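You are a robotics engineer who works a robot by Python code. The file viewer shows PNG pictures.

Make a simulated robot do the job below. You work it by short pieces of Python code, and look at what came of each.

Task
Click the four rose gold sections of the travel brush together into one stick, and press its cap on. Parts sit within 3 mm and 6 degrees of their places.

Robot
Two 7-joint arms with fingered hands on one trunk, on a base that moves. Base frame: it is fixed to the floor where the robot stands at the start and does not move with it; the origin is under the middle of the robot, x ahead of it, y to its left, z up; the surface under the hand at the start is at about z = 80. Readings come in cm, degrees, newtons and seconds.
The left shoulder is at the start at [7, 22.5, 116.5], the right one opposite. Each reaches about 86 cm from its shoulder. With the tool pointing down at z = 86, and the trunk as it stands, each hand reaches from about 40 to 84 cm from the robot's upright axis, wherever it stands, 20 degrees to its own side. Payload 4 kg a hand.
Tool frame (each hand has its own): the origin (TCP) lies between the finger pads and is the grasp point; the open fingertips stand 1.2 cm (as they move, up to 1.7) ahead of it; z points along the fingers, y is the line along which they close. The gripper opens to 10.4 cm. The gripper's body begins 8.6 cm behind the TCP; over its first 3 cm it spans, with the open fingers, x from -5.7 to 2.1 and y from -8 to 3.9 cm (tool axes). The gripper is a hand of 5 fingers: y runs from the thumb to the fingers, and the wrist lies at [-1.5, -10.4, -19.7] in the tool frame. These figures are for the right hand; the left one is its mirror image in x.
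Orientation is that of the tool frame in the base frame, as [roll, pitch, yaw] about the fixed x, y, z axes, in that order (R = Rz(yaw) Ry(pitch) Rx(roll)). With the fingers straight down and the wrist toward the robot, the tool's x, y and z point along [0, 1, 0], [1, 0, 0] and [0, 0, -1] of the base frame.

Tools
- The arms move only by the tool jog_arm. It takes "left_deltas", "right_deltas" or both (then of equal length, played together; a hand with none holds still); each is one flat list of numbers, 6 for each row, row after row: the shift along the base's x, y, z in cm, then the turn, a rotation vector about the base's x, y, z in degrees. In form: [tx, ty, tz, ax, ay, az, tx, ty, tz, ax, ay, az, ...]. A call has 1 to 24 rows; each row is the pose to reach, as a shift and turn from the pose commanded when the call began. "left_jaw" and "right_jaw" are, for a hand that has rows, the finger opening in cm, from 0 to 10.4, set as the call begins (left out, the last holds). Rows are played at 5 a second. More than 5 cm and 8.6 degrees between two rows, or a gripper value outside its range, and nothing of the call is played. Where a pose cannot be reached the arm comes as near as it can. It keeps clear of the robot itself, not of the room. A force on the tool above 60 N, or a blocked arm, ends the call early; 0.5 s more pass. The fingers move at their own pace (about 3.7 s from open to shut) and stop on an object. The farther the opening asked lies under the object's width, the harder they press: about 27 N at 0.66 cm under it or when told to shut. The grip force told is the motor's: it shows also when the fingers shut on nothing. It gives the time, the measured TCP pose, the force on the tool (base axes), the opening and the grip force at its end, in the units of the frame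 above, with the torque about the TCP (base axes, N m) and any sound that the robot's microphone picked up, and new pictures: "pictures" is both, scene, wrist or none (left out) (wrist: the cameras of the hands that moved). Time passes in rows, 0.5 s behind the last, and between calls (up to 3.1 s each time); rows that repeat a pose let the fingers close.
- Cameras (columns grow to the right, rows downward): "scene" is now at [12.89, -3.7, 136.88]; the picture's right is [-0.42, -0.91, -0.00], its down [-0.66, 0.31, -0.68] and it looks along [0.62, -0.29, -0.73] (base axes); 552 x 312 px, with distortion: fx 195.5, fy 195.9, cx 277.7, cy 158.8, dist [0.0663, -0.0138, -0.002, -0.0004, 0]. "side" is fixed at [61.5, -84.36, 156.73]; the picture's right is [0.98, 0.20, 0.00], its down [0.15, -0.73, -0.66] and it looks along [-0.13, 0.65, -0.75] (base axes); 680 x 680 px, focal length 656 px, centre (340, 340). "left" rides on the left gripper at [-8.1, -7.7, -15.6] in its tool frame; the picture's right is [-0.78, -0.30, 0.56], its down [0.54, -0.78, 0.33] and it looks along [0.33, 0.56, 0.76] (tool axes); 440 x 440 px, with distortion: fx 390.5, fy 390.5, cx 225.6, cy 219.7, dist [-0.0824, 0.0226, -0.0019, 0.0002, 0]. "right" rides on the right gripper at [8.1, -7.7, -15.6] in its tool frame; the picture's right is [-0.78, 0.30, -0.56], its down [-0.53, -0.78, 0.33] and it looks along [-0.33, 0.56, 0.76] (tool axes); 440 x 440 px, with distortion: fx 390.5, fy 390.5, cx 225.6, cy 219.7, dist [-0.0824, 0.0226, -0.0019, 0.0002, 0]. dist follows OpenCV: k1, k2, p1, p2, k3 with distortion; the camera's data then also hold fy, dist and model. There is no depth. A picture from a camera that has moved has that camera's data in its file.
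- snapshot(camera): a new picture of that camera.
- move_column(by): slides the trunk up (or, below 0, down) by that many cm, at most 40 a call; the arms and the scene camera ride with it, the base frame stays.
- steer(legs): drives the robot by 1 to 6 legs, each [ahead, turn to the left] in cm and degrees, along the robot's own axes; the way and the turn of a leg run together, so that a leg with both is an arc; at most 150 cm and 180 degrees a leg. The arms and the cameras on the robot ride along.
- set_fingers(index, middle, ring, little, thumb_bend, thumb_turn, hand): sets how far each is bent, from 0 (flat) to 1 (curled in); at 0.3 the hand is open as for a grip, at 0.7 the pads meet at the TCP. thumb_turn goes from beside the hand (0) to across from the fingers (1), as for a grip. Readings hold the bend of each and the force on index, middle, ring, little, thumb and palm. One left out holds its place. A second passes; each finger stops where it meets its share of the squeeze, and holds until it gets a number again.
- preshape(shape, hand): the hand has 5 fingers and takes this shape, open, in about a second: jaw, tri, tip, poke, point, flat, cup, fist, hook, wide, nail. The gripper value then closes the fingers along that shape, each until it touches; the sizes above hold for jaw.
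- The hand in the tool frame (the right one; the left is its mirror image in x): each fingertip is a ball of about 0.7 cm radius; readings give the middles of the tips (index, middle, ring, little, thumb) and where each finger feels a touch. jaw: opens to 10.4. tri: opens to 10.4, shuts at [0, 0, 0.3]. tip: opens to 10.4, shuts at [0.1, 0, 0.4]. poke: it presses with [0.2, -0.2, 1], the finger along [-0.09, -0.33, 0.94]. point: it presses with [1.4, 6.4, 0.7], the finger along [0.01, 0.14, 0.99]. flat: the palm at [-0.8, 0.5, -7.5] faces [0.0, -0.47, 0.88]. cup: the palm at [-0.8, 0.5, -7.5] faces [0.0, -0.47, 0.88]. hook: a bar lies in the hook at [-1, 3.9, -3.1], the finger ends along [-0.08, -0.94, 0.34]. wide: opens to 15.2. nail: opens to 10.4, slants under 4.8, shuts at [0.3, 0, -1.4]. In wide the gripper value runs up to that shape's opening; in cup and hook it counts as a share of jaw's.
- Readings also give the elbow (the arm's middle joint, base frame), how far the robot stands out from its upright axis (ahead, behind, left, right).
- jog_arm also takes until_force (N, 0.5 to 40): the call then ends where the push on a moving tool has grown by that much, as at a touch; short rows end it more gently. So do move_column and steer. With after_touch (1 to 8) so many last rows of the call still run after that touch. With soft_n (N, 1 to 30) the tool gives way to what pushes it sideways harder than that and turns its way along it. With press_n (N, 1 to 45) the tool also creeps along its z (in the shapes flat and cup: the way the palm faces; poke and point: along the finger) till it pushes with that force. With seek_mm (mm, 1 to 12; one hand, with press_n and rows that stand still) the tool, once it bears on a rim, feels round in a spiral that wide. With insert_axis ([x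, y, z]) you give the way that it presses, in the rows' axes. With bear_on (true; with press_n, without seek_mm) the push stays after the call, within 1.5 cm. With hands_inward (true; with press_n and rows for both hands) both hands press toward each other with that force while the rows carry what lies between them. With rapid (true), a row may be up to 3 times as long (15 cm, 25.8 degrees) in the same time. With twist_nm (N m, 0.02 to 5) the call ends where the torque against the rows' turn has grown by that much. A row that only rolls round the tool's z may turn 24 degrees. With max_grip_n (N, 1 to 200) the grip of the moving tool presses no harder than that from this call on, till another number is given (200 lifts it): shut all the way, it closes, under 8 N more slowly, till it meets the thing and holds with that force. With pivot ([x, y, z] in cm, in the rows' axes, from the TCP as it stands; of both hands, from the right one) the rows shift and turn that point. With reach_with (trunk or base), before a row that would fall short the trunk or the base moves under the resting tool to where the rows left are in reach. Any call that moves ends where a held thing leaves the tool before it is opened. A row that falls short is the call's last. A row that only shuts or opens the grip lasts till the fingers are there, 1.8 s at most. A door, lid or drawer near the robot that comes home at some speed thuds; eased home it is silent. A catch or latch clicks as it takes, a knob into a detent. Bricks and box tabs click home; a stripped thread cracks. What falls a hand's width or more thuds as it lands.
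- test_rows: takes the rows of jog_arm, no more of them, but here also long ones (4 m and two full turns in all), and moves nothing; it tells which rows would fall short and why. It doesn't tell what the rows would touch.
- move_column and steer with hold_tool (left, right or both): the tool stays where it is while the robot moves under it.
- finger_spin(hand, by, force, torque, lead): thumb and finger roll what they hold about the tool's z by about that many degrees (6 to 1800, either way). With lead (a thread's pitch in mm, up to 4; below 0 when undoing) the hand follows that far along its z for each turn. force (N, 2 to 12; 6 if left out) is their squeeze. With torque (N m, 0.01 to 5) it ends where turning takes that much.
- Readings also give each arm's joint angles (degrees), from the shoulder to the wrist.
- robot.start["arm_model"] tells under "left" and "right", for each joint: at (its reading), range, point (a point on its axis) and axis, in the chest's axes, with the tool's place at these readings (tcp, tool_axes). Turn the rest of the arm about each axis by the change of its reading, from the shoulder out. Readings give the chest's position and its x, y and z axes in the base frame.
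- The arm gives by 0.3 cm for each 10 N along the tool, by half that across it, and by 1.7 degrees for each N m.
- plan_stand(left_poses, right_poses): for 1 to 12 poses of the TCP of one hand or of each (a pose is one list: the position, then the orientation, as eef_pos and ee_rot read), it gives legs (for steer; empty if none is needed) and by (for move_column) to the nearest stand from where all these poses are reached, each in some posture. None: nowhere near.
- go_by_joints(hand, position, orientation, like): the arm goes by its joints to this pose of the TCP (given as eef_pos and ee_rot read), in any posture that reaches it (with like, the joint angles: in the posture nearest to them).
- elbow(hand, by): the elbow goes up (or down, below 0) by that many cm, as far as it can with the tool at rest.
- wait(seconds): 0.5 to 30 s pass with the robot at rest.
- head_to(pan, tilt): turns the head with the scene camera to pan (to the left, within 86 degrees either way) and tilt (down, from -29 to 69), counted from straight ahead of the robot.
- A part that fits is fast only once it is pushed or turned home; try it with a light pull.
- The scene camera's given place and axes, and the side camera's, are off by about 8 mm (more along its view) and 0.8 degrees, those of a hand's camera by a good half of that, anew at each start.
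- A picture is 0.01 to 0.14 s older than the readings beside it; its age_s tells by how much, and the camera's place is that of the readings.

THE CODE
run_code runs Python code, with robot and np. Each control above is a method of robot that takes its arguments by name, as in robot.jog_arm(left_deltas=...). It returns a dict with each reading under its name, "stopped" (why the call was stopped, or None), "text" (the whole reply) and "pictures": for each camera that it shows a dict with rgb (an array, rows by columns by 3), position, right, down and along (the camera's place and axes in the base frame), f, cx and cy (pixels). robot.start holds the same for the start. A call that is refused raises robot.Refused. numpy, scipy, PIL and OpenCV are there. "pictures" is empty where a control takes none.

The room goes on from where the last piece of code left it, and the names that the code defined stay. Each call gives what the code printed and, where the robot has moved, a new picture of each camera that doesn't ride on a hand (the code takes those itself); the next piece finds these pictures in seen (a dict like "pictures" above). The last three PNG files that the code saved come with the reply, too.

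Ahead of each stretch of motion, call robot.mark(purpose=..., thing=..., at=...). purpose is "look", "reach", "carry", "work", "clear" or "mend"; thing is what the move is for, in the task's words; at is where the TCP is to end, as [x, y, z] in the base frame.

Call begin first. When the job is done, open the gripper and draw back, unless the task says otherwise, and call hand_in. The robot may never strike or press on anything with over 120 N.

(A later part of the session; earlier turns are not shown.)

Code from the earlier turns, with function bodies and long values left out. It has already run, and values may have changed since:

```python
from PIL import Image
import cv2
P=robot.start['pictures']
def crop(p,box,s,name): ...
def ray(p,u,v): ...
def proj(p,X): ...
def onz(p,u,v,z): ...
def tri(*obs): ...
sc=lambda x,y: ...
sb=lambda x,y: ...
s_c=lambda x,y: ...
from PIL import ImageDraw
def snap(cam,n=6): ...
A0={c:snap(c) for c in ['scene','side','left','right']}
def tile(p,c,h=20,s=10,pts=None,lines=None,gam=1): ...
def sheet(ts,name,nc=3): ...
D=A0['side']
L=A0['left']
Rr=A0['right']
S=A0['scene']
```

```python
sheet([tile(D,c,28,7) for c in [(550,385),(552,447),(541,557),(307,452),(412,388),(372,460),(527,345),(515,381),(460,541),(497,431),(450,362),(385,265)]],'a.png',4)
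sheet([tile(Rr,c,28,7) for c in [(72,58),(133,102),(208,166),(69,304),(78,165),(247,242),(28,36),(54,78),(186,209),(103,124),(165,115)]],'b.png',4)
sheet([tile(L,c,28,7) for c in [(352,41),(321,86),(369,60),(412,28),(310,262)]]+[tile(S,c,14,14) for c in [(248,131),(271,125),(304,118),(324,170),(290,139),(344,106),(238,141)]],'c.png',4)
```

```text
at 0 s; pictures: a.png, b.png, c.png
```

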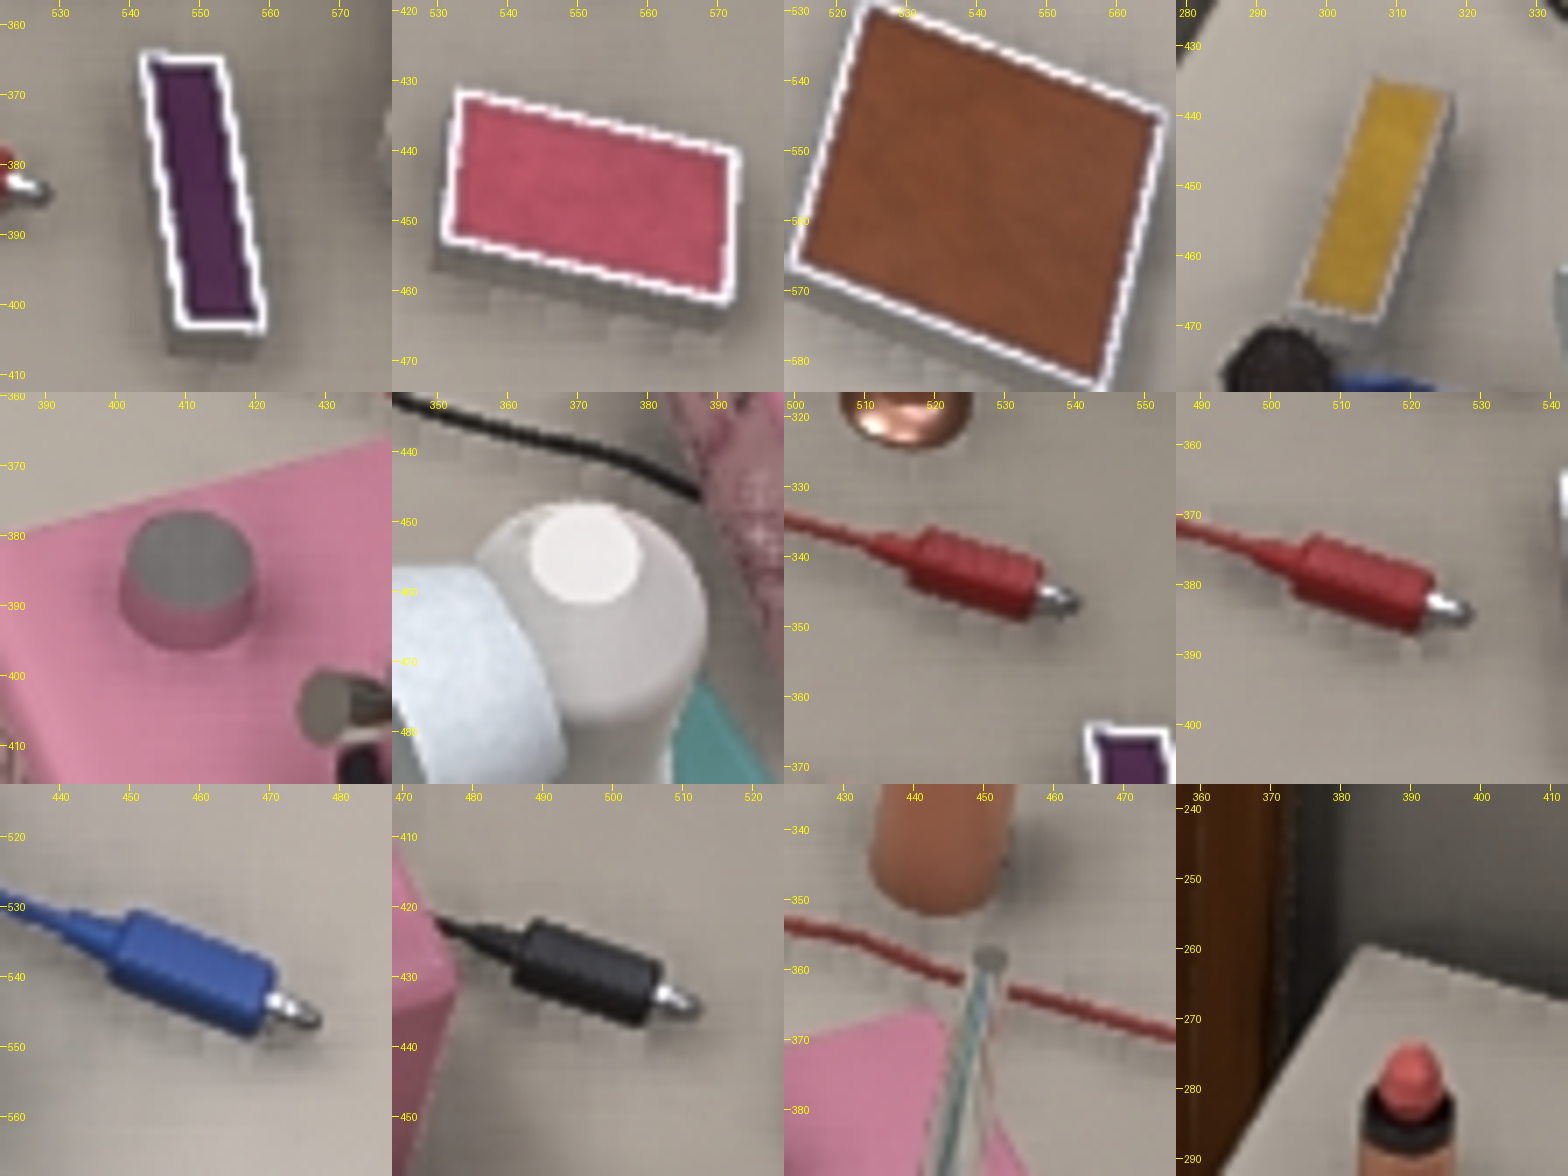

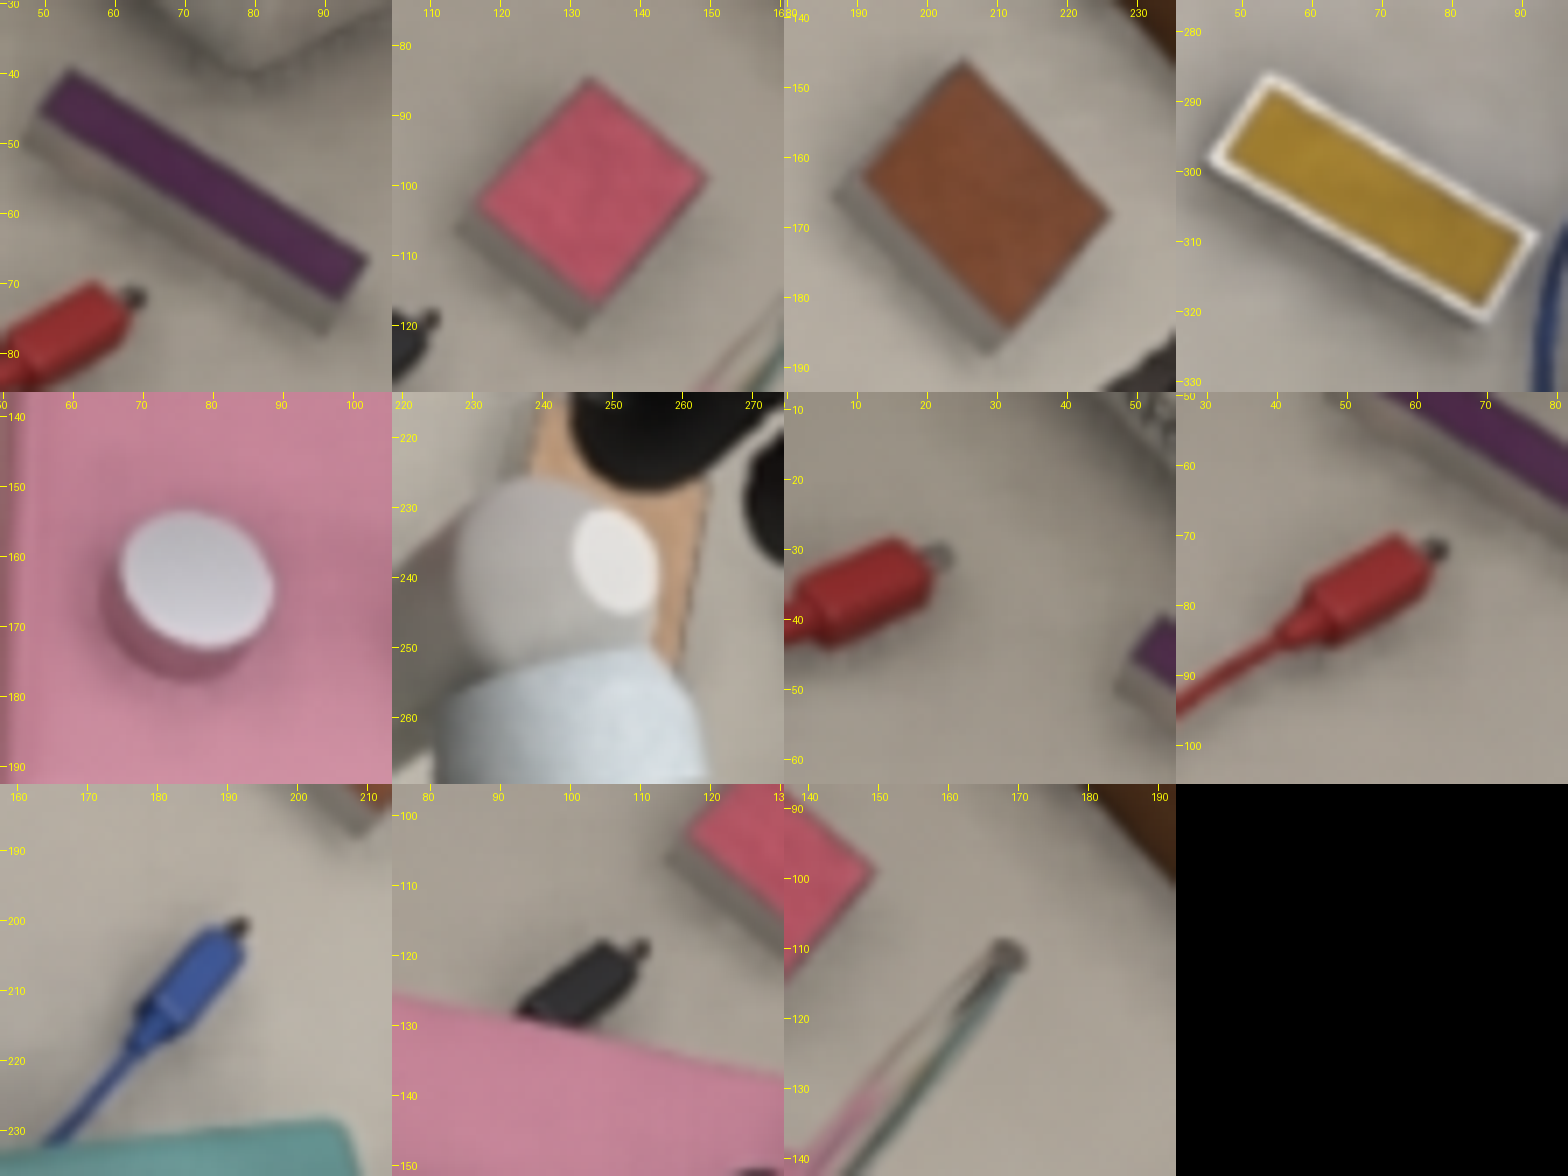

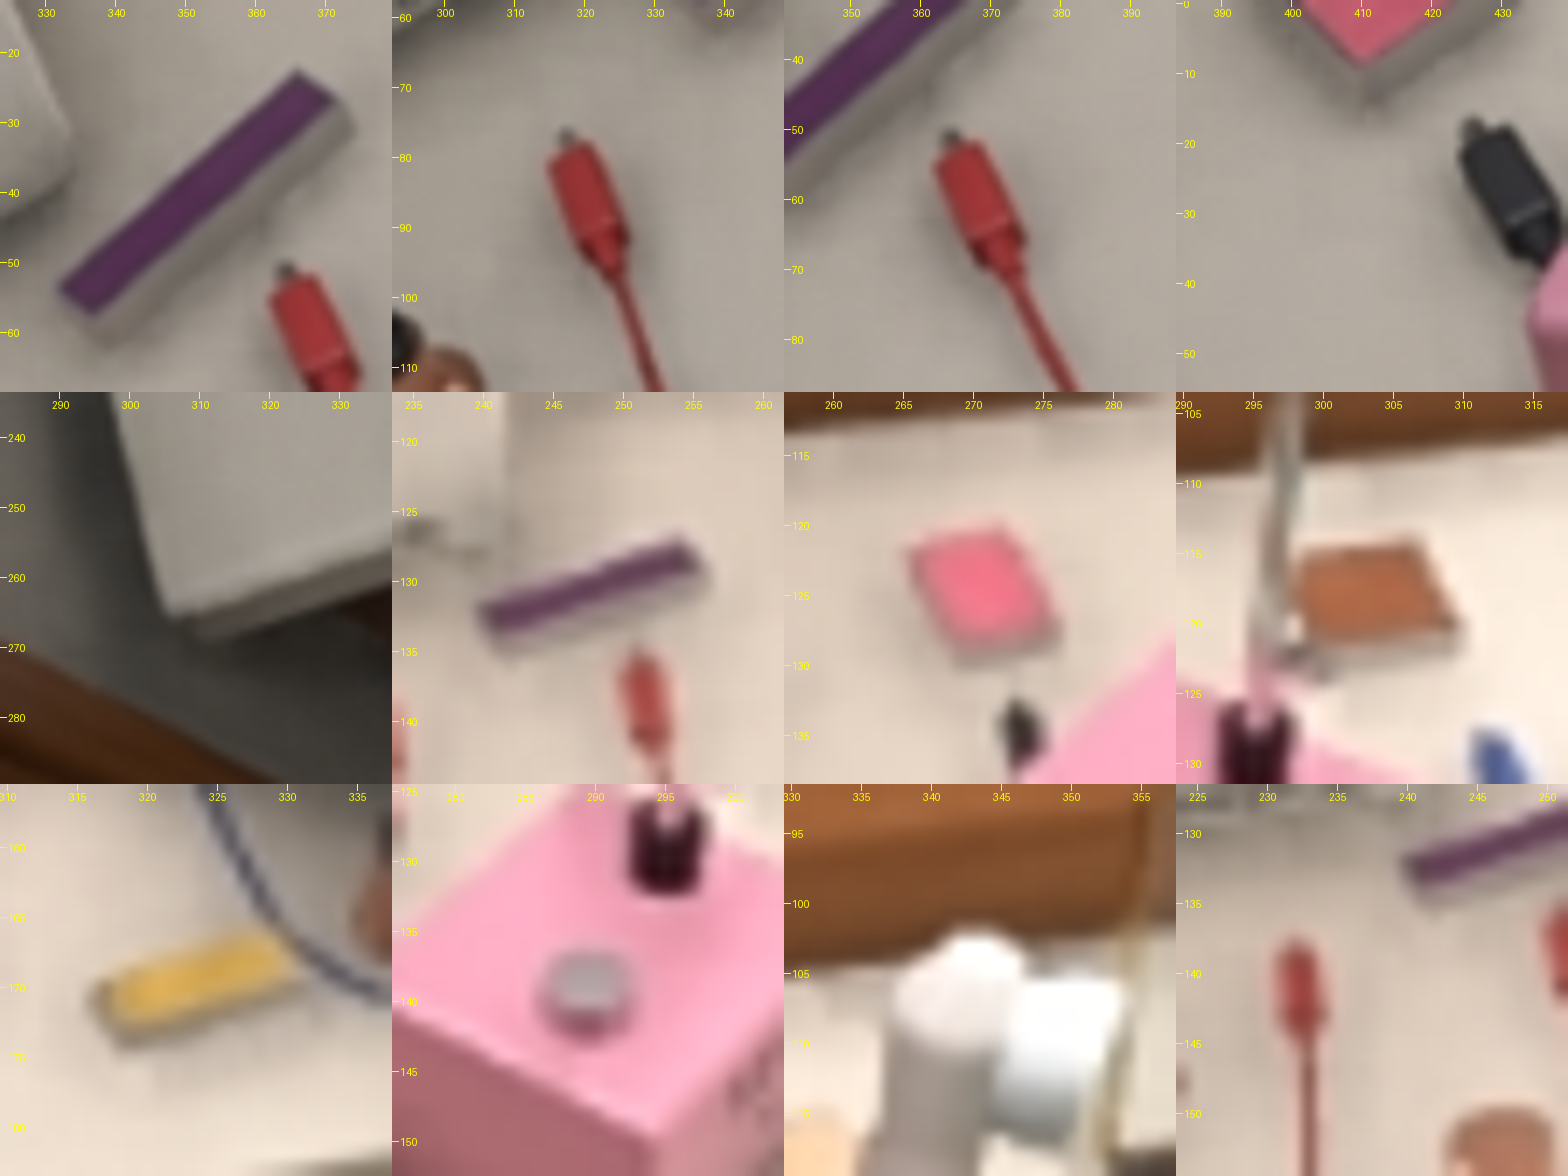

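```python
from scipy.optimize import least_squares
from scipy.spatial.transform import Rotation as Ro
def T(c,h,s,X,Y):
    W=2*h*s;return (round(c[0]-h)+(X%W)/s-.5, round(c[1]-h)+(Y%W)/s-.5)
PIC={'D0':('side',D),'L0':('left',L),'R0':('right',Rr),'S0':('scene',S)}
OBS=[]
def ob(pic,name,uv,sig=.4): OBS.append((pic,name,np.array(uv,float),sig))
t=lambda c,X,Y:T(c,28,7,X,Y)
for n,c,X,Y in [('purple',(550,385),202,192),('pink',(552,447),591,197),('brown',(541,557),981,191),('yellow',(307,452),1373,198),('knob',(412,388),189,559),('white',(372,460),586,554),('plug1',(527,345),976,574),('plug2',(515,381),1364,584),('blue',(460,541),192,974),('air',(450,362),989,958),('corner',(385,265),1365,943)]: ob('D0',n,t(c,X,Y),.7 if n in('plug1','plug2','blue','corner') else .3)
for n,c,X,Y in [('purple',(72,58),202,184),('pink',(133,102),592,190),('brown',(208,166),985,194),('yellow',(69,304),1373,197),('knob',(78,165),197,579),('white',(247,242),615,561),('plug1',(28,36),863,593),('plug2',(54,78),1369,590),('blue',(186,209),191,981),('air',(165,115),1008,956)]: ob('R0',n,t(c,X,Y),.7 if n in('plug1','plug2','blue') else .3)
for n,c,X,Y in [('purple',(352,41),197,193),('plug1',(321,86),589,202),('plug2',(369,60),980,201),('corner',(310,262),166,616)]: ob('L0',n,t(c,X,Y),.7 if n!='purple' else .3)
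for n,c,X,Y in [('purple',(248,131),590,588),('pink',(271,125),981,585),('brown',(304,118),1368,588),('yellow',(324,170),200,978),('knob',(290,139),588,980),('plug1',(238,141),1300,990)]: ob('S0',n,T(c,14,14,X,Y),.4)
ob('D0','captop',(446.3,325.3),.3);ob('L0','captop',(366.8,111.0),.3);ob('S0','captop',(246.5,152.4),.4)
ob('D0','foot',(515.9,317.3),.3);ob('L0','foot',(297.1,115.3),.3);ob('S0','foot',(219.9,148.3),.4)
ob('D0','sponge',(390,279.3),.5);ob('L0','sponge',(346.8,201.8),.5);ob('S0','sponge',(230.6,179.4),.5)
ob('D0','smallcollar',(333.7,612.3),.5);ob('R0','smallcollar',(232.3,319.2),.7);ob('S0','smallcollar',(357.1,136.2),.4)
def corr(p,e):
    B=np.stack([p['right'],p['down'],p['along']],1);U,_,Vt=np.linalg.svd(B);B=U@Vt
    q=dict(p);q['position']=p['position']+B@e[:3];B2=B@Ro.from_rotvec(np.radians(e[3:6])).as_matrix()
    q['right'],q['down'],q['along']=B2.T;return q
CAMS=['side','left','right','scene'];E={c:np.zeros(6) for c in CAMS};PT={};EP={}
PRI=[]
def bundle(verbose=True):
    global E,PT,EP
    names=sorted({o[1] for o in OBS});pics=[k for k in PIC if PIC[k][0]=='right']
    X0=[PT[n] if n in PT else tri(*[(corr(PIC[o[0]][1],E[PIC[o[0]][0]]),*o[2]) for o in OBS if o[1]==n])[0] for n in names]
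    def un(x):
        e={c:x[6*i:6*i+6] for i,c in enumerate(CAMS)};ep={k:x[24+6*i:30+6*i] for i,k in enumerate(pics)}
        return e,ep,dict(zip(names,x[24+6*len(pics):].reshape(-1,3)))
    def res(x):
        e,ep,pt=un(x);C={k:corr(p,e[c]+ep.get(k,0)) for k,(c,p) in PIC.items()}
        r=[(proj(C[k],pt[n])[0]-uv)/s for k,n,uv,s in OBS]
        for c in CAMS:
            k=1 if c in('side','scene') else .55
            r.append(e[c]/(k*np.array([.5,.5,.8,.5,.5,.5])))
        for k in pics:r.append(ep[k]/np.array([.03]*3+[.05]*3))
        for f in PRI:r.append(np.atleast_1d(f(e,pt,C)))
        return np.concatenate(r)
    x0=np.concatenate([E[c] for c in CAMS]+[np.zeros(6*len(pics))]+X0)
    s=least_squares(res,x0);E,EP,PT=un(s.x);sd=un(np.sqrt(np.diag(np.linalg.inv(s.jac.T@s.jac))))
    if verbose:
        for c in CAMS:print(c,E[c].round(2),sd[0][c].round(2))
        for n in names:print(n,PT[n].round(2),sd[2][n].round(2))
        r=s.fun[:2*len(OBS)].reshape(-1,2);print('rms',np.sqrt((r**2).mean()),[(o[0],o[1],(q*o[3]).round(1)) for o,q in zip(OBS,r) if abs(q).max()>2])
def C(k): c,p=PIC[k];return corr(p,E[c]+EP.get(k,0))
np.set_printoptions(suppress=True,linewidth=160)
bundle()
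d,l,r_,s_=C('D0'),C('L0'),C('R0'),C('S0')
print('desk left edge',onz(d,384,260,80),onz(d,590,320,80),onz(l,254,48,80));print('front',onz(d,135,678,80))
print('teal',[tri((d,*a),(r_,*b)) for a,b in [((315.5,504),(168,312)),((348,561),(223,298)),((421,524),(207,230))]])
print('teal',[onz(r_,u,v,87).round(1) for u,v in [(155,235),(207,230),(223,298),(171,311)]])
print('pink',[onz(d,u,v,88.5).round(1) for u,v in [(376,384),(442,366),(478,430),(406,451)]],tri((d,376,384),(r_,51,196)))
print('gray',tri((d,211,590),(s_,375,131)),tri((d,291,627),(s_,415,125)),tri((d,291,627),(s_,375,131)),tri((d,211,590),(s_,388,148)))
print('face',tri((d,342,480),(r_,245,274)))
print('mirror',tri((d,598,306),(l,252,9)),tri((d,646,300),(s_,223,91)))
print('jamb',onz(l,416,360,0),onz(s_,238,290,0),onz(s_,215,298,0))
```

```text
side [-0.26  0.02  0.01  0.13  0.32  0.11] [0.33 0.38 0.62 0.26 0.24 0.2 ]
left [ 0.03  0.06  0.05  0.   -0.08  0.32] [0.24 0.23 0.34 0.23 0.22 0.2 ]
right [ 0.2  -0.27 -0.24  0.04  0.12 -0.16] [0.23 0.2  0.31 0.2  0.22 0.18]
scene [ 0.18  0.69  0.85 -0.44 -0.3  -0.69] [0.35 0.36 0.39 0.27 0.26 0.23]
air [ 64.36 -34.8   99.67] [0.37 0.25 0.39]
blue [ 68.95 -46.64  79.77] [0.45 0.35 0.59]
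brown [ 78.73 -47.    80.25] [0.53 0.35 0.58]
captop [ 64.03 -14.54  83.84] [0.43 0.27 0.57]
corner [51.7   3.82 79.05] [0.39 0.41 0.76]
foot [75.13 -6.24 79.33] [0.55 0.32 0.65]
knob [ 60.14 -30.18  88.19] [0.37 0.25 0.5 ]
pink [ 80.29 -31.    80.3 ] [0.55 0.29 0.59]
plug1 [ 76.73 -11.96  79.77] [0.55 0.31 0.64]
plug2 [ 74.98 -19.92  79.81] [0.53 0.29 0.62]
purple [ 80.24 -19.96  80.32] [0.57 0.29 0.61]
smallcollar [ 55.73 -59.23  82.52] [0.35 0.41 0.54]
sponge [54.15 -5.97 83.71] [0.38 0.3  0.62]
white [ 57.54 -48.74  99.09] [0.33 0.31 0.39]
yellow [ 47.68 -38.3   80.19] [0.32 0.28 0.57]
rms 0.3507488005120948 []
desk left edge [52.00611046  2.65717271 80.        ] [86.7647644  -5.13050492 80.        ] [95.41347981 -6.41435745 80.        ]
front [ 36.04329531 -69.30162221  80.        ]
teal [(array([ 51.15, -48.46,  85.55]), [0.18, 0.18]), (array([ 56.31, -54.76,  86.1 ]), [0.15, 0.15]), (array([ 63.78, -48.87,  86.29]), [0.1, 0.1])]
teal [array([ 58.3, -42.5,  87. ]), array([ 63.2, -48.6,  87. ]), array([ 55.7, -54.4,  87. ]), array([ 50.8, -48.3,  87. ])]
pink [array([ 55.7, -31.4,  88.5]), array([ 63.9, -26.7,  88.5]), array([ 69.3, -36.1,  88.5]), array([ 60.9, -40.8,  88.5])] (array([ 55.59, -29.87,  86.54]), [0.05, 0.05])
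gray (array([ 46.38, -60.4 ,  90.4 ]), [3.19, 3.19]) (array([ 48.25, -67.15,  93.28]), [5.14, 5.14]) (array([ 51.98, -62.97,  86.65]), [0.06, 0.06]) (array([ 42.8 , -60.77,  86.42]), [0.15, 0.15])
face (array([ 54.91, -50.84,  96.67]), [0.03, 0.03])
mirror (array([ 85.69, -11.13,  91.08]), [1.89, 1.89]) (array([ 89.69, -14.68,  94.85]), [0.39, 0.39])
jamb [42.640819    6.86768393  0.        ] [42.56746907  7.07976431  0.        ] [44.43296848 19.69432177  0.        ]
at 0 s; pictures: none, as the robot has not moved
```

```python
def Rt(psi): return Ro.from_euler('xyz',[180,0,90+psi],degrees=True)
def vline(p,u,v):
    o,dd=ray(p,u,v);return o[:2],dd[:2]/np.linalg.norm(dd[:2])
def xv(a,b):
    (o1,d1),(o2,d2)=vline(*a),vline(*b);t=np.linalg.solve(np.stack([d1,-d2],1),o2-o1);return o1+t[0]*d1
nW=np.array([.216,.976])
sheet([tile(D,(370,150),100,3.5,gam=.5),tile(L,(330,300),100,3.5,gam=.5),tile(L,(230,60),100,3.5,gam=.5),tile(S,(200,80),50,7,gam=.6)],'a.png',2)
p0=np.array(robot.start['right_eef_pos'])
for nm,pos,psi in [('big',[47.8,-45,82.5],60),('big',[47.8,-45,82.5],80),('red',[54.1,-6,85.5],40),('redhi',[54.1,-6,92],40),('redhi',[54.1,-6,92],60),('small',[55.7,-59.2,88.5],0),('base',[75.1,-6.2,91],30),('base',[75.1,-6.2,91],45),('basehi',[75.1,-6.2,101],35),('cap',[64,-14.5,83],35)]:
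    r=robot.test_rows(right_deltas=list(np.array(pos)-p0)+[0,0,psi]);print(nm,psi,r['text'])
```

```text
big 60 every row is in reach
right fingertips at the last pose, as now bent (base frame): [[50.2, -39.7, 82.2], [51.7, -40.4, 82.1], [53.2, -41.3, 82.5], [54.4, -42.2, 84.4], [44.9, -50.1, 82.3]]
big 80 every row is in reach
right fingertips at the last pose, as now bent (base frame): [[48.2, -39.2, 82.2], [49.9, -39.4, 82.1], [51.6, -39.6, 82.5], [53.0, -40.1, 84.4], [46.8, -50.8, 82.3]]
red 40 every row is in reach
right fingertips at the last pose, as now bent (base frame): [[58.2, -1.8, 85.2], [59.3, -3.0, 85.1], [60.4, -4.3, 85.5], [61.3, -5.6, 87.4], [49.6, -9.8, 85.3]]
redhi 40 every row is in reach
right fingertips at the last pose, as now bent (base frame): [[58.2, -1.8, 91.7], [59.3, -3.0, 91.6], [60.4, -4.3, 92.0], [61.3, -5.6, 93.9], [49.6, -9.8, 91.8]]
redhi 60 every row is in reach
right fingertips at the last pose, as now bent (base frame): [[56.5, -0.7, 91.7], [58.0, -1.4, 91.6], [59.5, -2.3, 92.0], [60.7, -3.2, 93.9], [51.2, -11.1, 91.8]]
small 0 every row is in reach
right fingertips at the last pose, as now bent (base frame): [[61.5, -58.6, 88.2], [61.6, -60.3, 88.1], [61.6, -62.0, 88.5], [61.4, -63.5, 90.4], [49.8, -59.2, 88.3]]
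base 30 every row is in reach
right fingertips at the last pose, as now bent (base frame): [[79.8, -2.8, 90.7], [80.8, -4.2, 90.6], [81.6, -5.6, 91.0], [82.2, -7.0, 92.9], [70.0, -9.1, 90.8]]
base 45 every row is in reach
right fingertips at the last pose, as now bent (base frame): [[78.8, -1.6, 90.7], [80.1, -2.8, 90.6], [81.3, -4.0, 91.0], [82.2, -5.2, 92.9], [71.0, -10.4, 90.8]]
basehi 35 every row is in reach
right fingertips at the last pose, as now bent (base frame): [[79.5, -2.4, 100.7], [80.6, -3.7, 100.6], [81.6, -5.1, 101.0], [82.3, -6.4, 102.9], [70.3, -9.6, 100.8]]
cap 35 every row is in reach
right fingertips at the last pose, as now bent (base frame): [[68.4, -10.7, 82.7], [69.5, -12.0, 82.6], [70.5, -13.4, 83.0], [71.2, -14.7, 84.9], [59.2, -17.9, 82.8]]
at 0 s; pictures: scene, side, a.png
```

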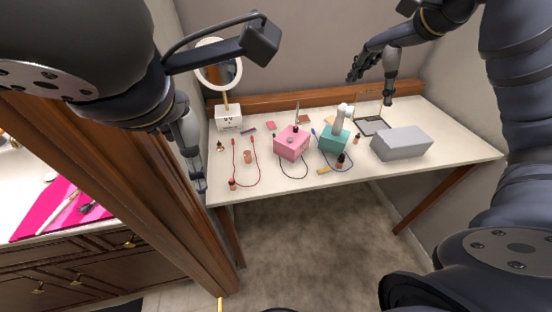

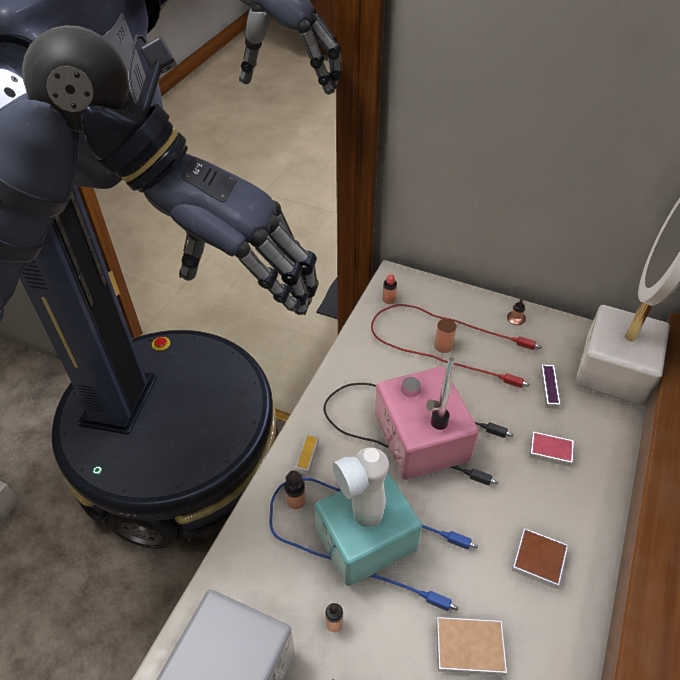

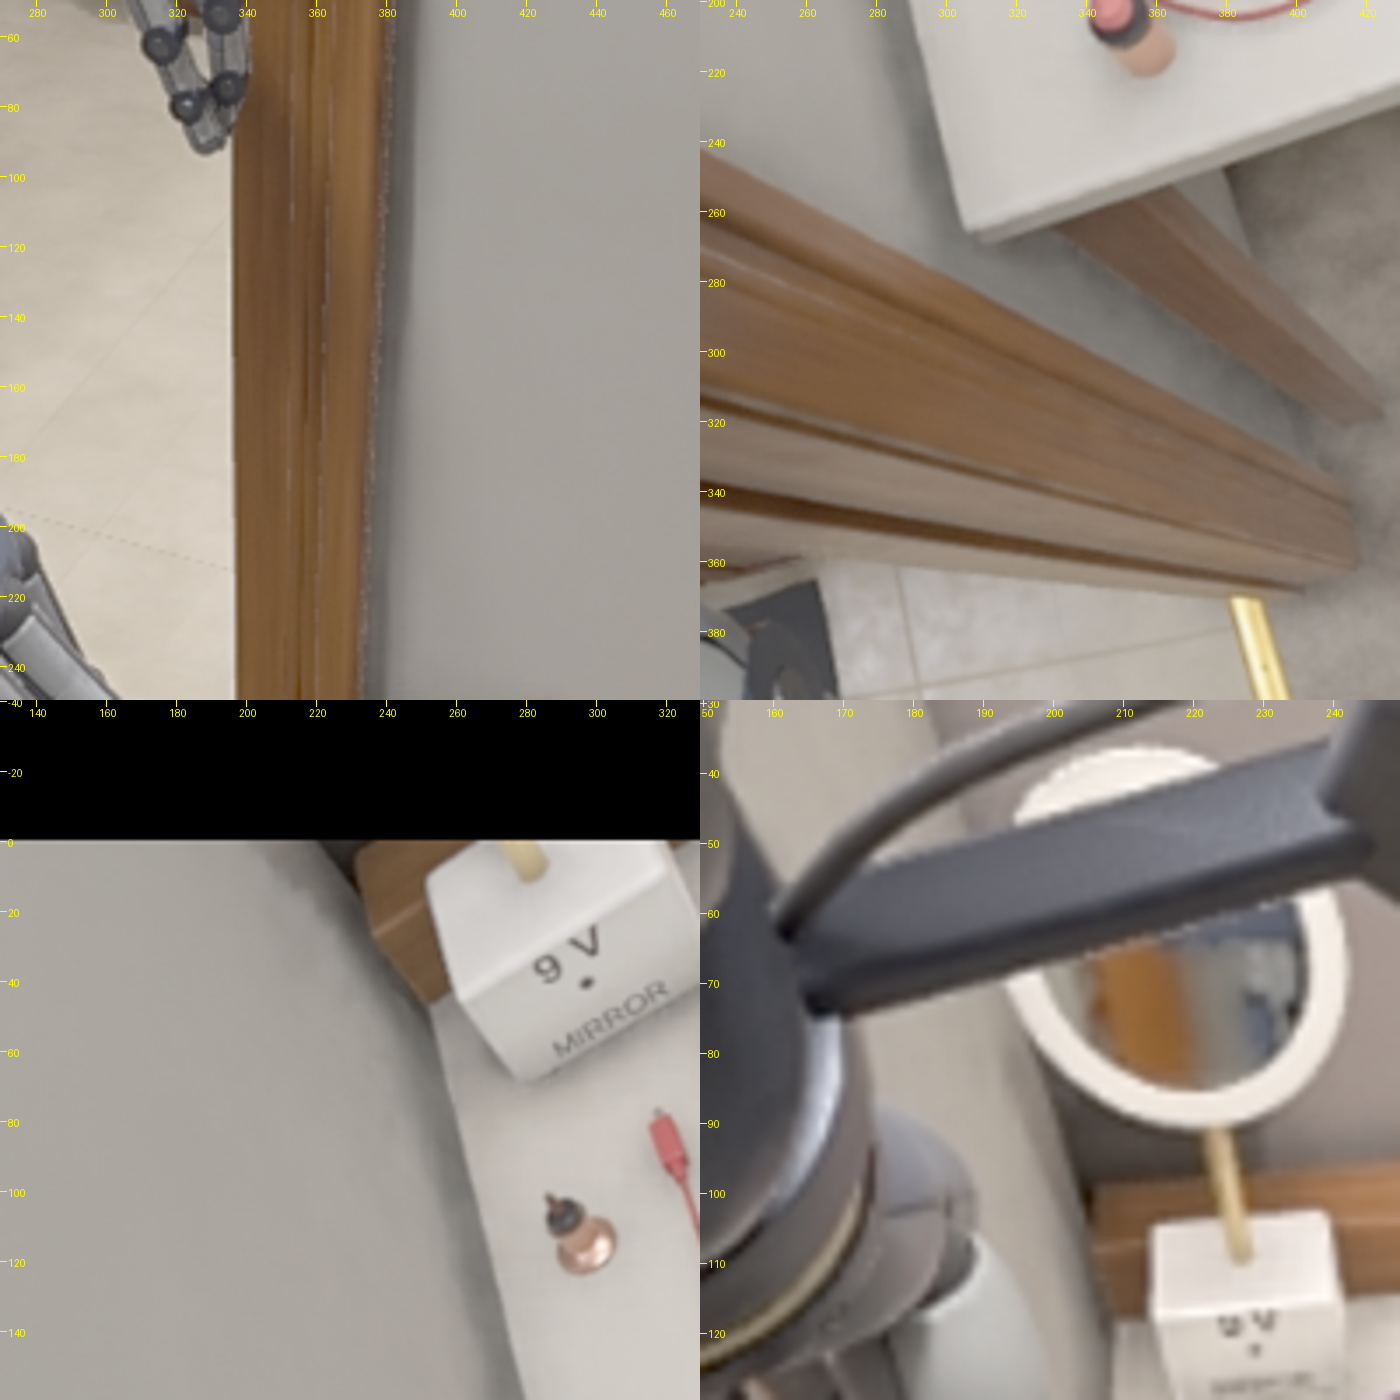

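```python
q=xv((d,380,100),(l,280,268));print('casing edge',q,q@nW)
q=onz(l,380,250,0)[:2];print('wall floor',q,q@nW)
q=onz(l,387,270,0)[:2];print('wall floor',q,q@nW)
q=xv((l,222,2),(s_,200,80));print('corner',q,q@nW)
for x in (100,104,108):
    o,dd=vline(l,222,2);q=o+dd*(x-o[0])/dd[0];o,dd=vline(s_,200,80);q2=o+dd*(x-o[0])/dd[0];print(x,q@nW,q2@nW)
print('foot',PT['foot'][:2]@nW,'desk',PT['corner'][:2]@nW,onz(l,253,47,79.2)[:2]@nW)
print('mirror stem',tri((d,631,338),(l,282,8),(s_,226.6,109)))
print('ring bottom',tri((d,648,303),(s_,223,90.5)))
sheet([tile(D,(250,200),130,3,gam=.6),tile(S,(390,60),65,6,gam=.6)],'a.png',2)
sheet([tile(D,(120,100),130,3,gam=.6),tile(S,(215,90),97,4,gam=.6)],'b.png',2)
```

```text
casing edge [49.57450835  4.69217672] 15.287658276927948
wall floor [77.44087359 -0.63881496] 16.103745298006487
wall floor [70.41309487  0.77791186] 15.96847046259723
corner [89.19648706 -7.14948499] 12.288543859681042
100 15.017975007667422 14.172831370874107
104 16.028546722114033 14.870488705847196
108 17.039118436560653 15.568146040820286
foot 10.138205715733275 desk 14.89612579049251 14.779468793905416
mirror stem (array([ 90.23, -14.32,  86.53]), [0.05, 0.08, 0.09])
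ring bottom (array([ 90.08, -14.86,  94.7 ]), [0.54, 0.54])
at 0 s; pictures: a.png, b.png
```

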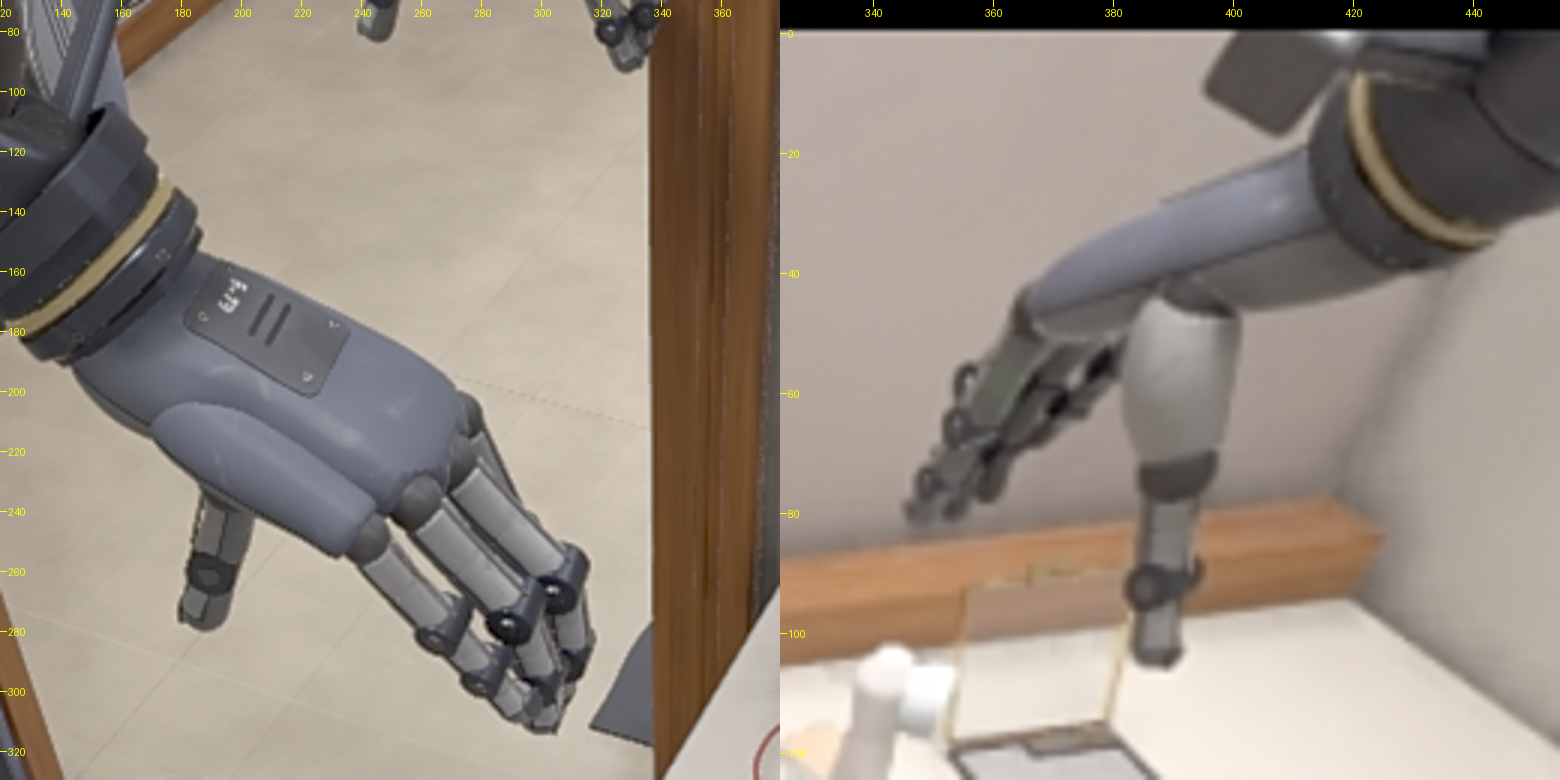

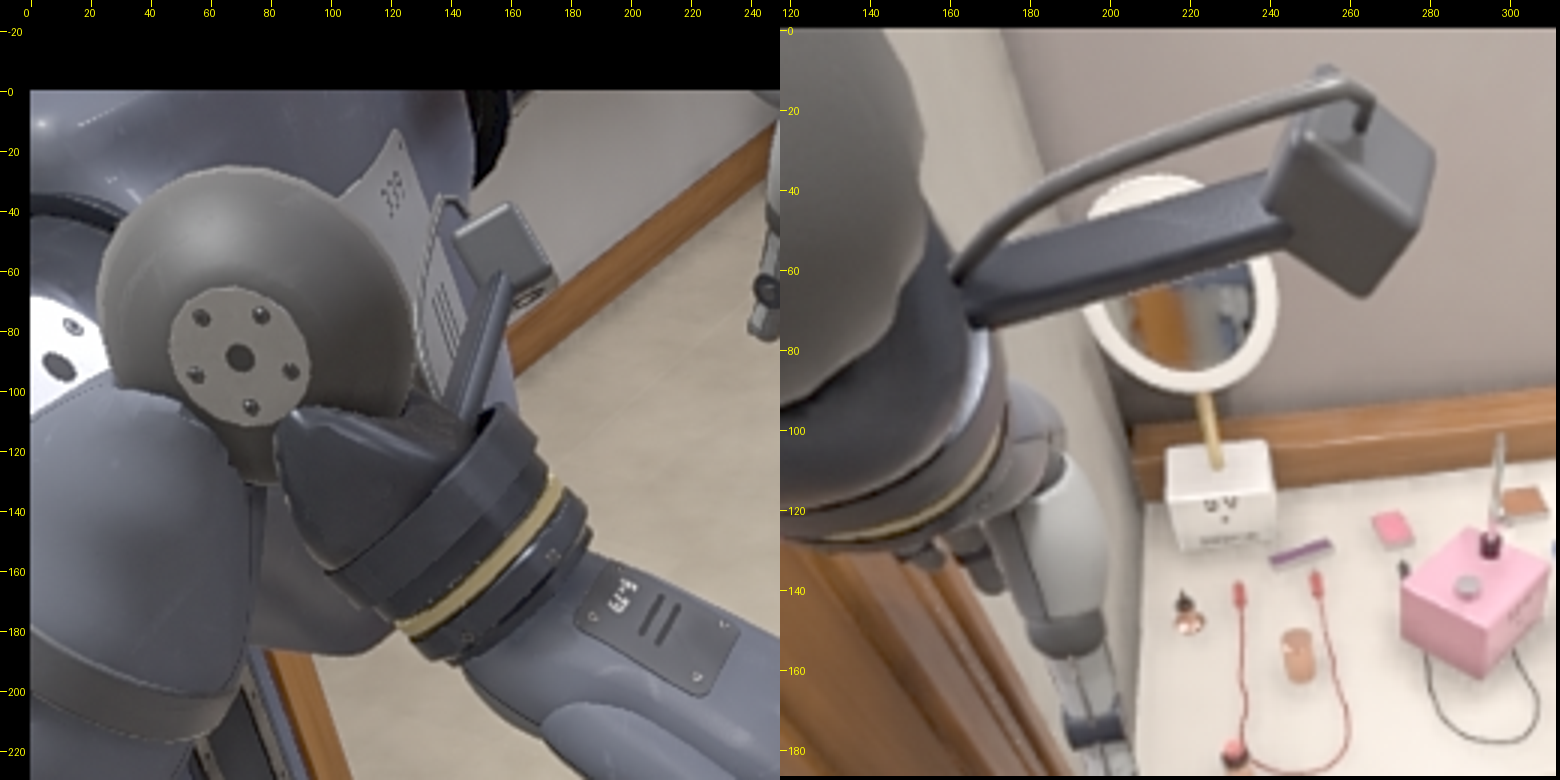

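```python
robot.mark(purpose='reach',thing='widest rose gold section (big brush)',at=[47.8,-45,82.5])
last=robot.preshape(shape='tri',hand='right');print(last['text'])
a=snap('side',2);b=snap('right',2);c=snap('scene',2)
sheet([tile(a,(250,240),80,4,gam=.6),tile(b,(220,220),220,1.45,gam=.6),tile(c,(390,60),64,5,gam=.6)],'a.png',3)
```

```text
time: 0.9
left_eef_pos: [37.24, -1.25, 113.36]
left_ee_rot: [-180.0, 0.0, 90.1]
left_ft_force: [0.1, 0.5, -0.7]
left_wrist_torque: [0.02, -0.01, 0.0]
left_gripper_width: 10.37
left_finger_force: 0.2
left_shape: jaw
left_bend: [0.3, 0.3, 0.3, 0.3, 0.3, 0.97]
left_finger forces: [0.0, 0.0, 0.0, 0.1, 0.1, 0.0]
left_fingertips: [[-0.57, 5.83, 0.36], [1.08, 5.9, 0.37], [2.72, 5.99, -0.03], [4.3, 5.71, -1.86], [-0.04, -5.89, 0.22]]
left_joint angles: [125.1, 17.7, -85.7, 123.0, -89.5, 94.1, -74.7]
left_elbow: [32.98, 30.63, 135.17]
right_eef_pos: [43.08, -40.18, 113.36]
right_ee_rot: [180.0, 0.1, 90.0]
right_ft_force: [0.1, -0.1, 0.2]
right_wrist_torque: [0.0, 0.02, -0.01]
right_gripper_width: 10.23
right_finger_force: 0.1
right_shape: tri
right_bend: [0.31, 0.3, 0.93, 0.92, 0.3, 0.97]
right_finger forces: [0.0, 0.0, 0.1, 0.0, 0.0, 0.0]
right_fingertips: [[0.92, 5.76, 0.28], [-0.84, 5.95, 0.37], [-2.57, -0.7, -5.22], [-3.63, -0.94, -5.63], [-0.02, -5.95, 0.23]]
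right_joint angles: [42.7, 72.2, 1.8, 118.8, 77.7, -105.0, 27.7]
right_elbow: [15.3, -54.14, 110.65]
trunk travel left (down, up): [-66.0, 28.0]
robot x, y, heading: [0.02, 0.43, 0.1]
stands out: [50.7, 27.0, 36.8, 61.5]
chest position: [0.05, -0.02, 116.43]
chest axes: [[1.0, 0.0006, -0.0001], [-0.0006, 1.0, 0.0002], [0.0001, -0.0002, 1.0]]
head pan, tilt: [-25.0, 46.9]
at 1 s; pictures: scene, side, a.png
```

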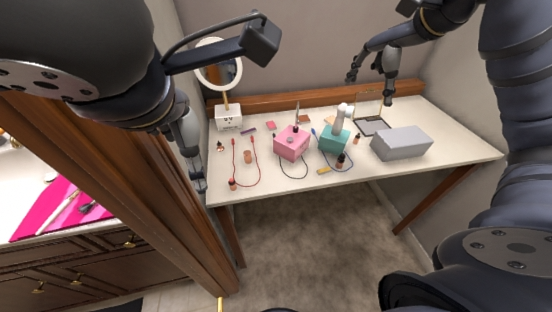

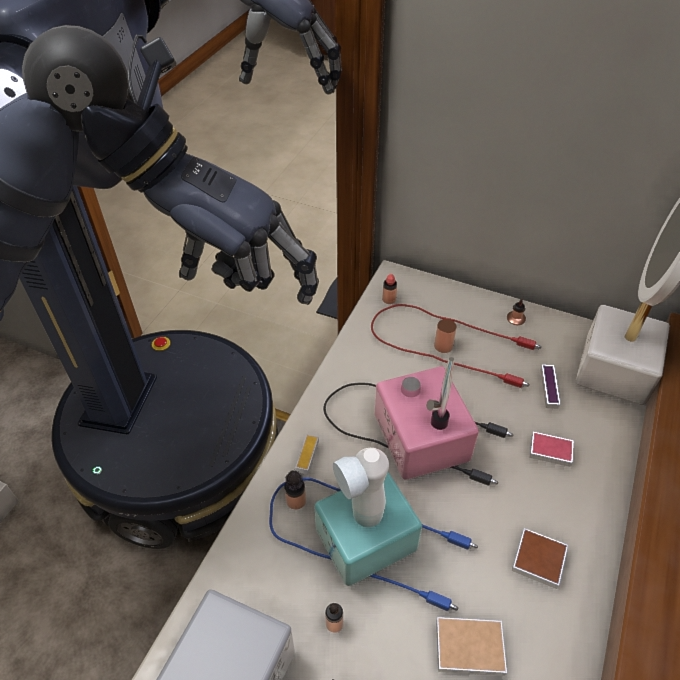

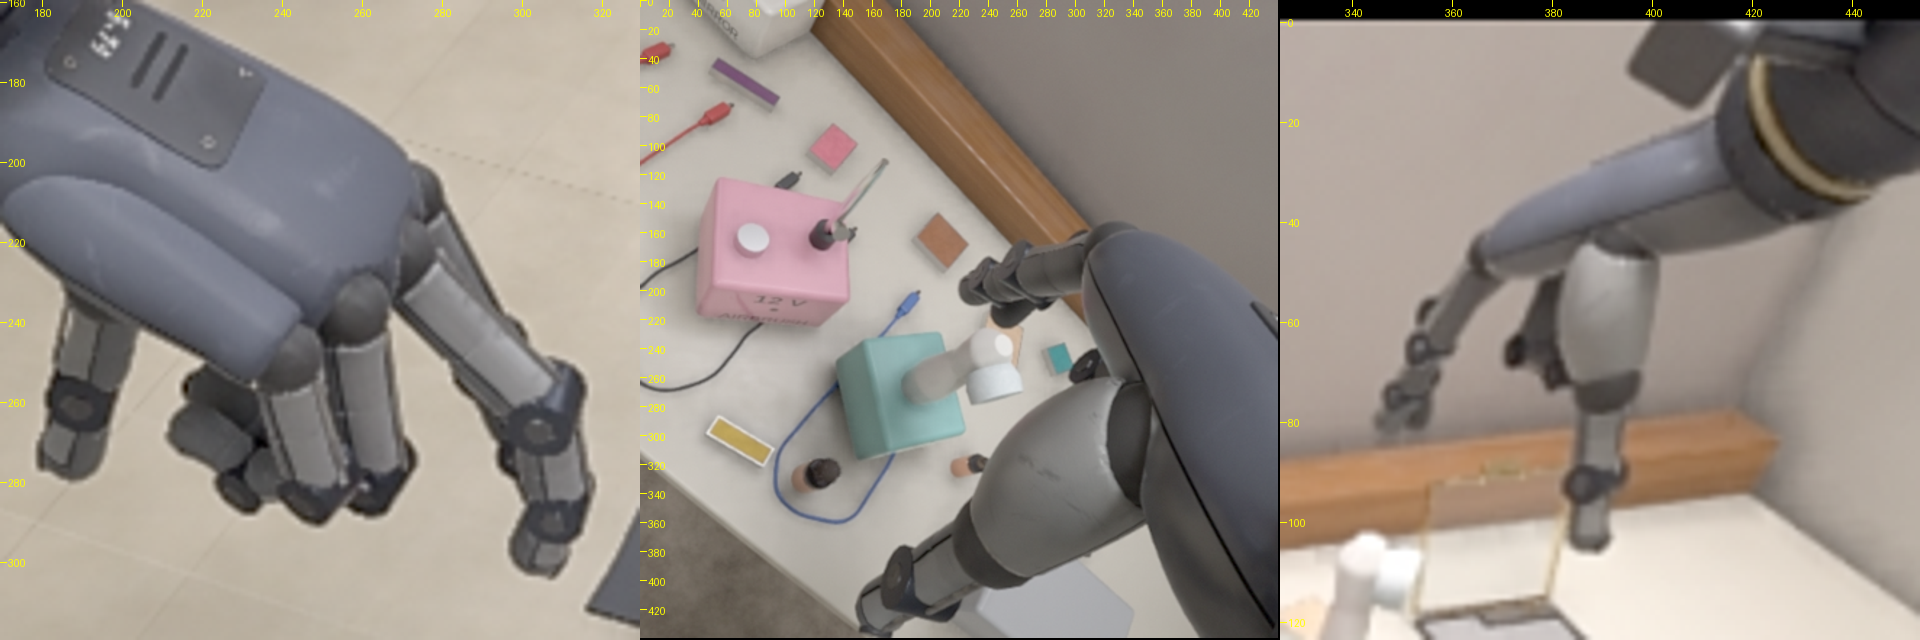

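```python
def pose(r=None):
    r=r or last;return np.array(r['right_eef_pos']),Ro.from_euler('xyz',r['right_ee_rot'],degrees=True)
pp,RR=pose()
for nm,u,v,x in [('little PIP',249,282,-4.9),('little DIP',229,282,-4.6),('little MCP',241,249,-4.5),('ring PIP',262,279,-3.3),('mid PIP',304,267,-1.8),('mid DIP',308,290,-1.7),('mid MCP',273,223,-1)]:
    o,dd=ray(d,u,v);o=RR.inv().apply(o-pp);dd=RR.inv().apply(dd);print(nm,(o+dd*(x-o[0])/dd[0]).round(1))
CP,CR=pose()   # commanded pose
def show(r):
    print({k.replace('right_',''):v for k,v in r.items() if k not in('text','pictures','stands out','chest axes','head pan, tilt','trunk travel left (down, up)') and not k.startswith('left')})
def rows_to(wps,step=2.6,ang=7.0,nmin=2):
    # smooth path through waypoints [(pos,Rot)], eased at both ends
    from scipy.interpolate import PchipInterpolator
    V=np.array([np.zeros(6)]+[np.r_[np.array(p)-CP,(R*CR.inv()).as_rotvec(degrees=True)] for p,R in wps])
    dV=np.diff(V,axis=0);ds=np.maximum(np.linalg.norm(dV[:,:3],axis=1)/step,np.linalg.norm(dV[:,3:],axis=1)/ang)+1e-6
    s=np.r_[0,np.cumsum(ds)];n=int(min(24,max(nmin,np.ceil(s[-1]+1.6))))
    w=np.ones(n)
    if n>=5:w[0]=.45;w[1]=.85;w[-1]=.35;w[-2]=.75
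    return PchipInterpolator(s,V)(np.cumsum(w)/w.sum()*s[-1])
def go(wps,jaw=None,step=2.6,ang=7.0,nmin=2,test=False,**kw):
    global CP,CR,last
    rows=rows_to(wps,step,ang,nmin)
    if test:
        print(len(rows),robot.test_rows(right_deltas=rows.ravel().tolist())['text']);return rows
    if jaw is not None:kw['right_jaw']=jaw
    last=robot.jog_arm(right_deltas=rows.ravel().tolist(),**kw)
    if last['stopped'] or 'press_n' in kw: CP,CR=pose()
    else: CP,CR=np.array(wps[-1][0],float),wps[-1][1]
    show(last)
W=[([45.8,-43.8,90.0],Rt(60))]
go(W,jaw=5.0)
R1=snap('right');D1=snap('side')
crop(R1,(0,0,440,440),2.4,'a.png')
```

```text
little PIP [-4.9  2.4 -4.1]
little DIP [-4.6  0.4 -3.5]
little MCP [-4.5  1.9 -7.4]
ring PIP [-3.3  3.  -3.1]
mid PIP [-1.8  6.5 -3.9]
mid DIP [-1.7  6.8 -1. ]
mid MCP [-1.   3.8 -7.8]
{'stopped': None, 'time': 3.6, 'eef_pos': [45.96, -43.63, 90.01], 'ee_rot': [-179.8, -0.3, 150.2], 'ft_force': [0.3, -0.2, -0.6], 'wrist_torque': [0.01, 0.02, 0.01], 'gripper_width': 4.99, 'finger_force': 0.0, 'shape': 'tri', 'bend': [0.51, 0.51, 0.95, 0.96, 0.5, 1.0], 'finger forces': [0.0, 0.0, 0.0, 0.0, 0.1, 0.0], 'fingertips': [[0.8, 3.19, 0.45], [-0.98, 3.22, 0.44], [-2.49, -0.63, -5.51], [-3.77, -0.8, -6.14], [-0.03, -3.26, 0.32]], 'joint angles': [12.8, 55.9, 9.4, 92.5, 87.7, -93.0, -56.1], 'elbow': [13.13, -50.28, 99.29], "right joints allow a turn about the tool's z of": [120.0, -130.0], 'robot x, y, heading': [0.02, 0.43, 0.1], 'chest position': [-0.09, -0.01, 116.69]}
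at 4 s; pictures: scene, side, a.png
```

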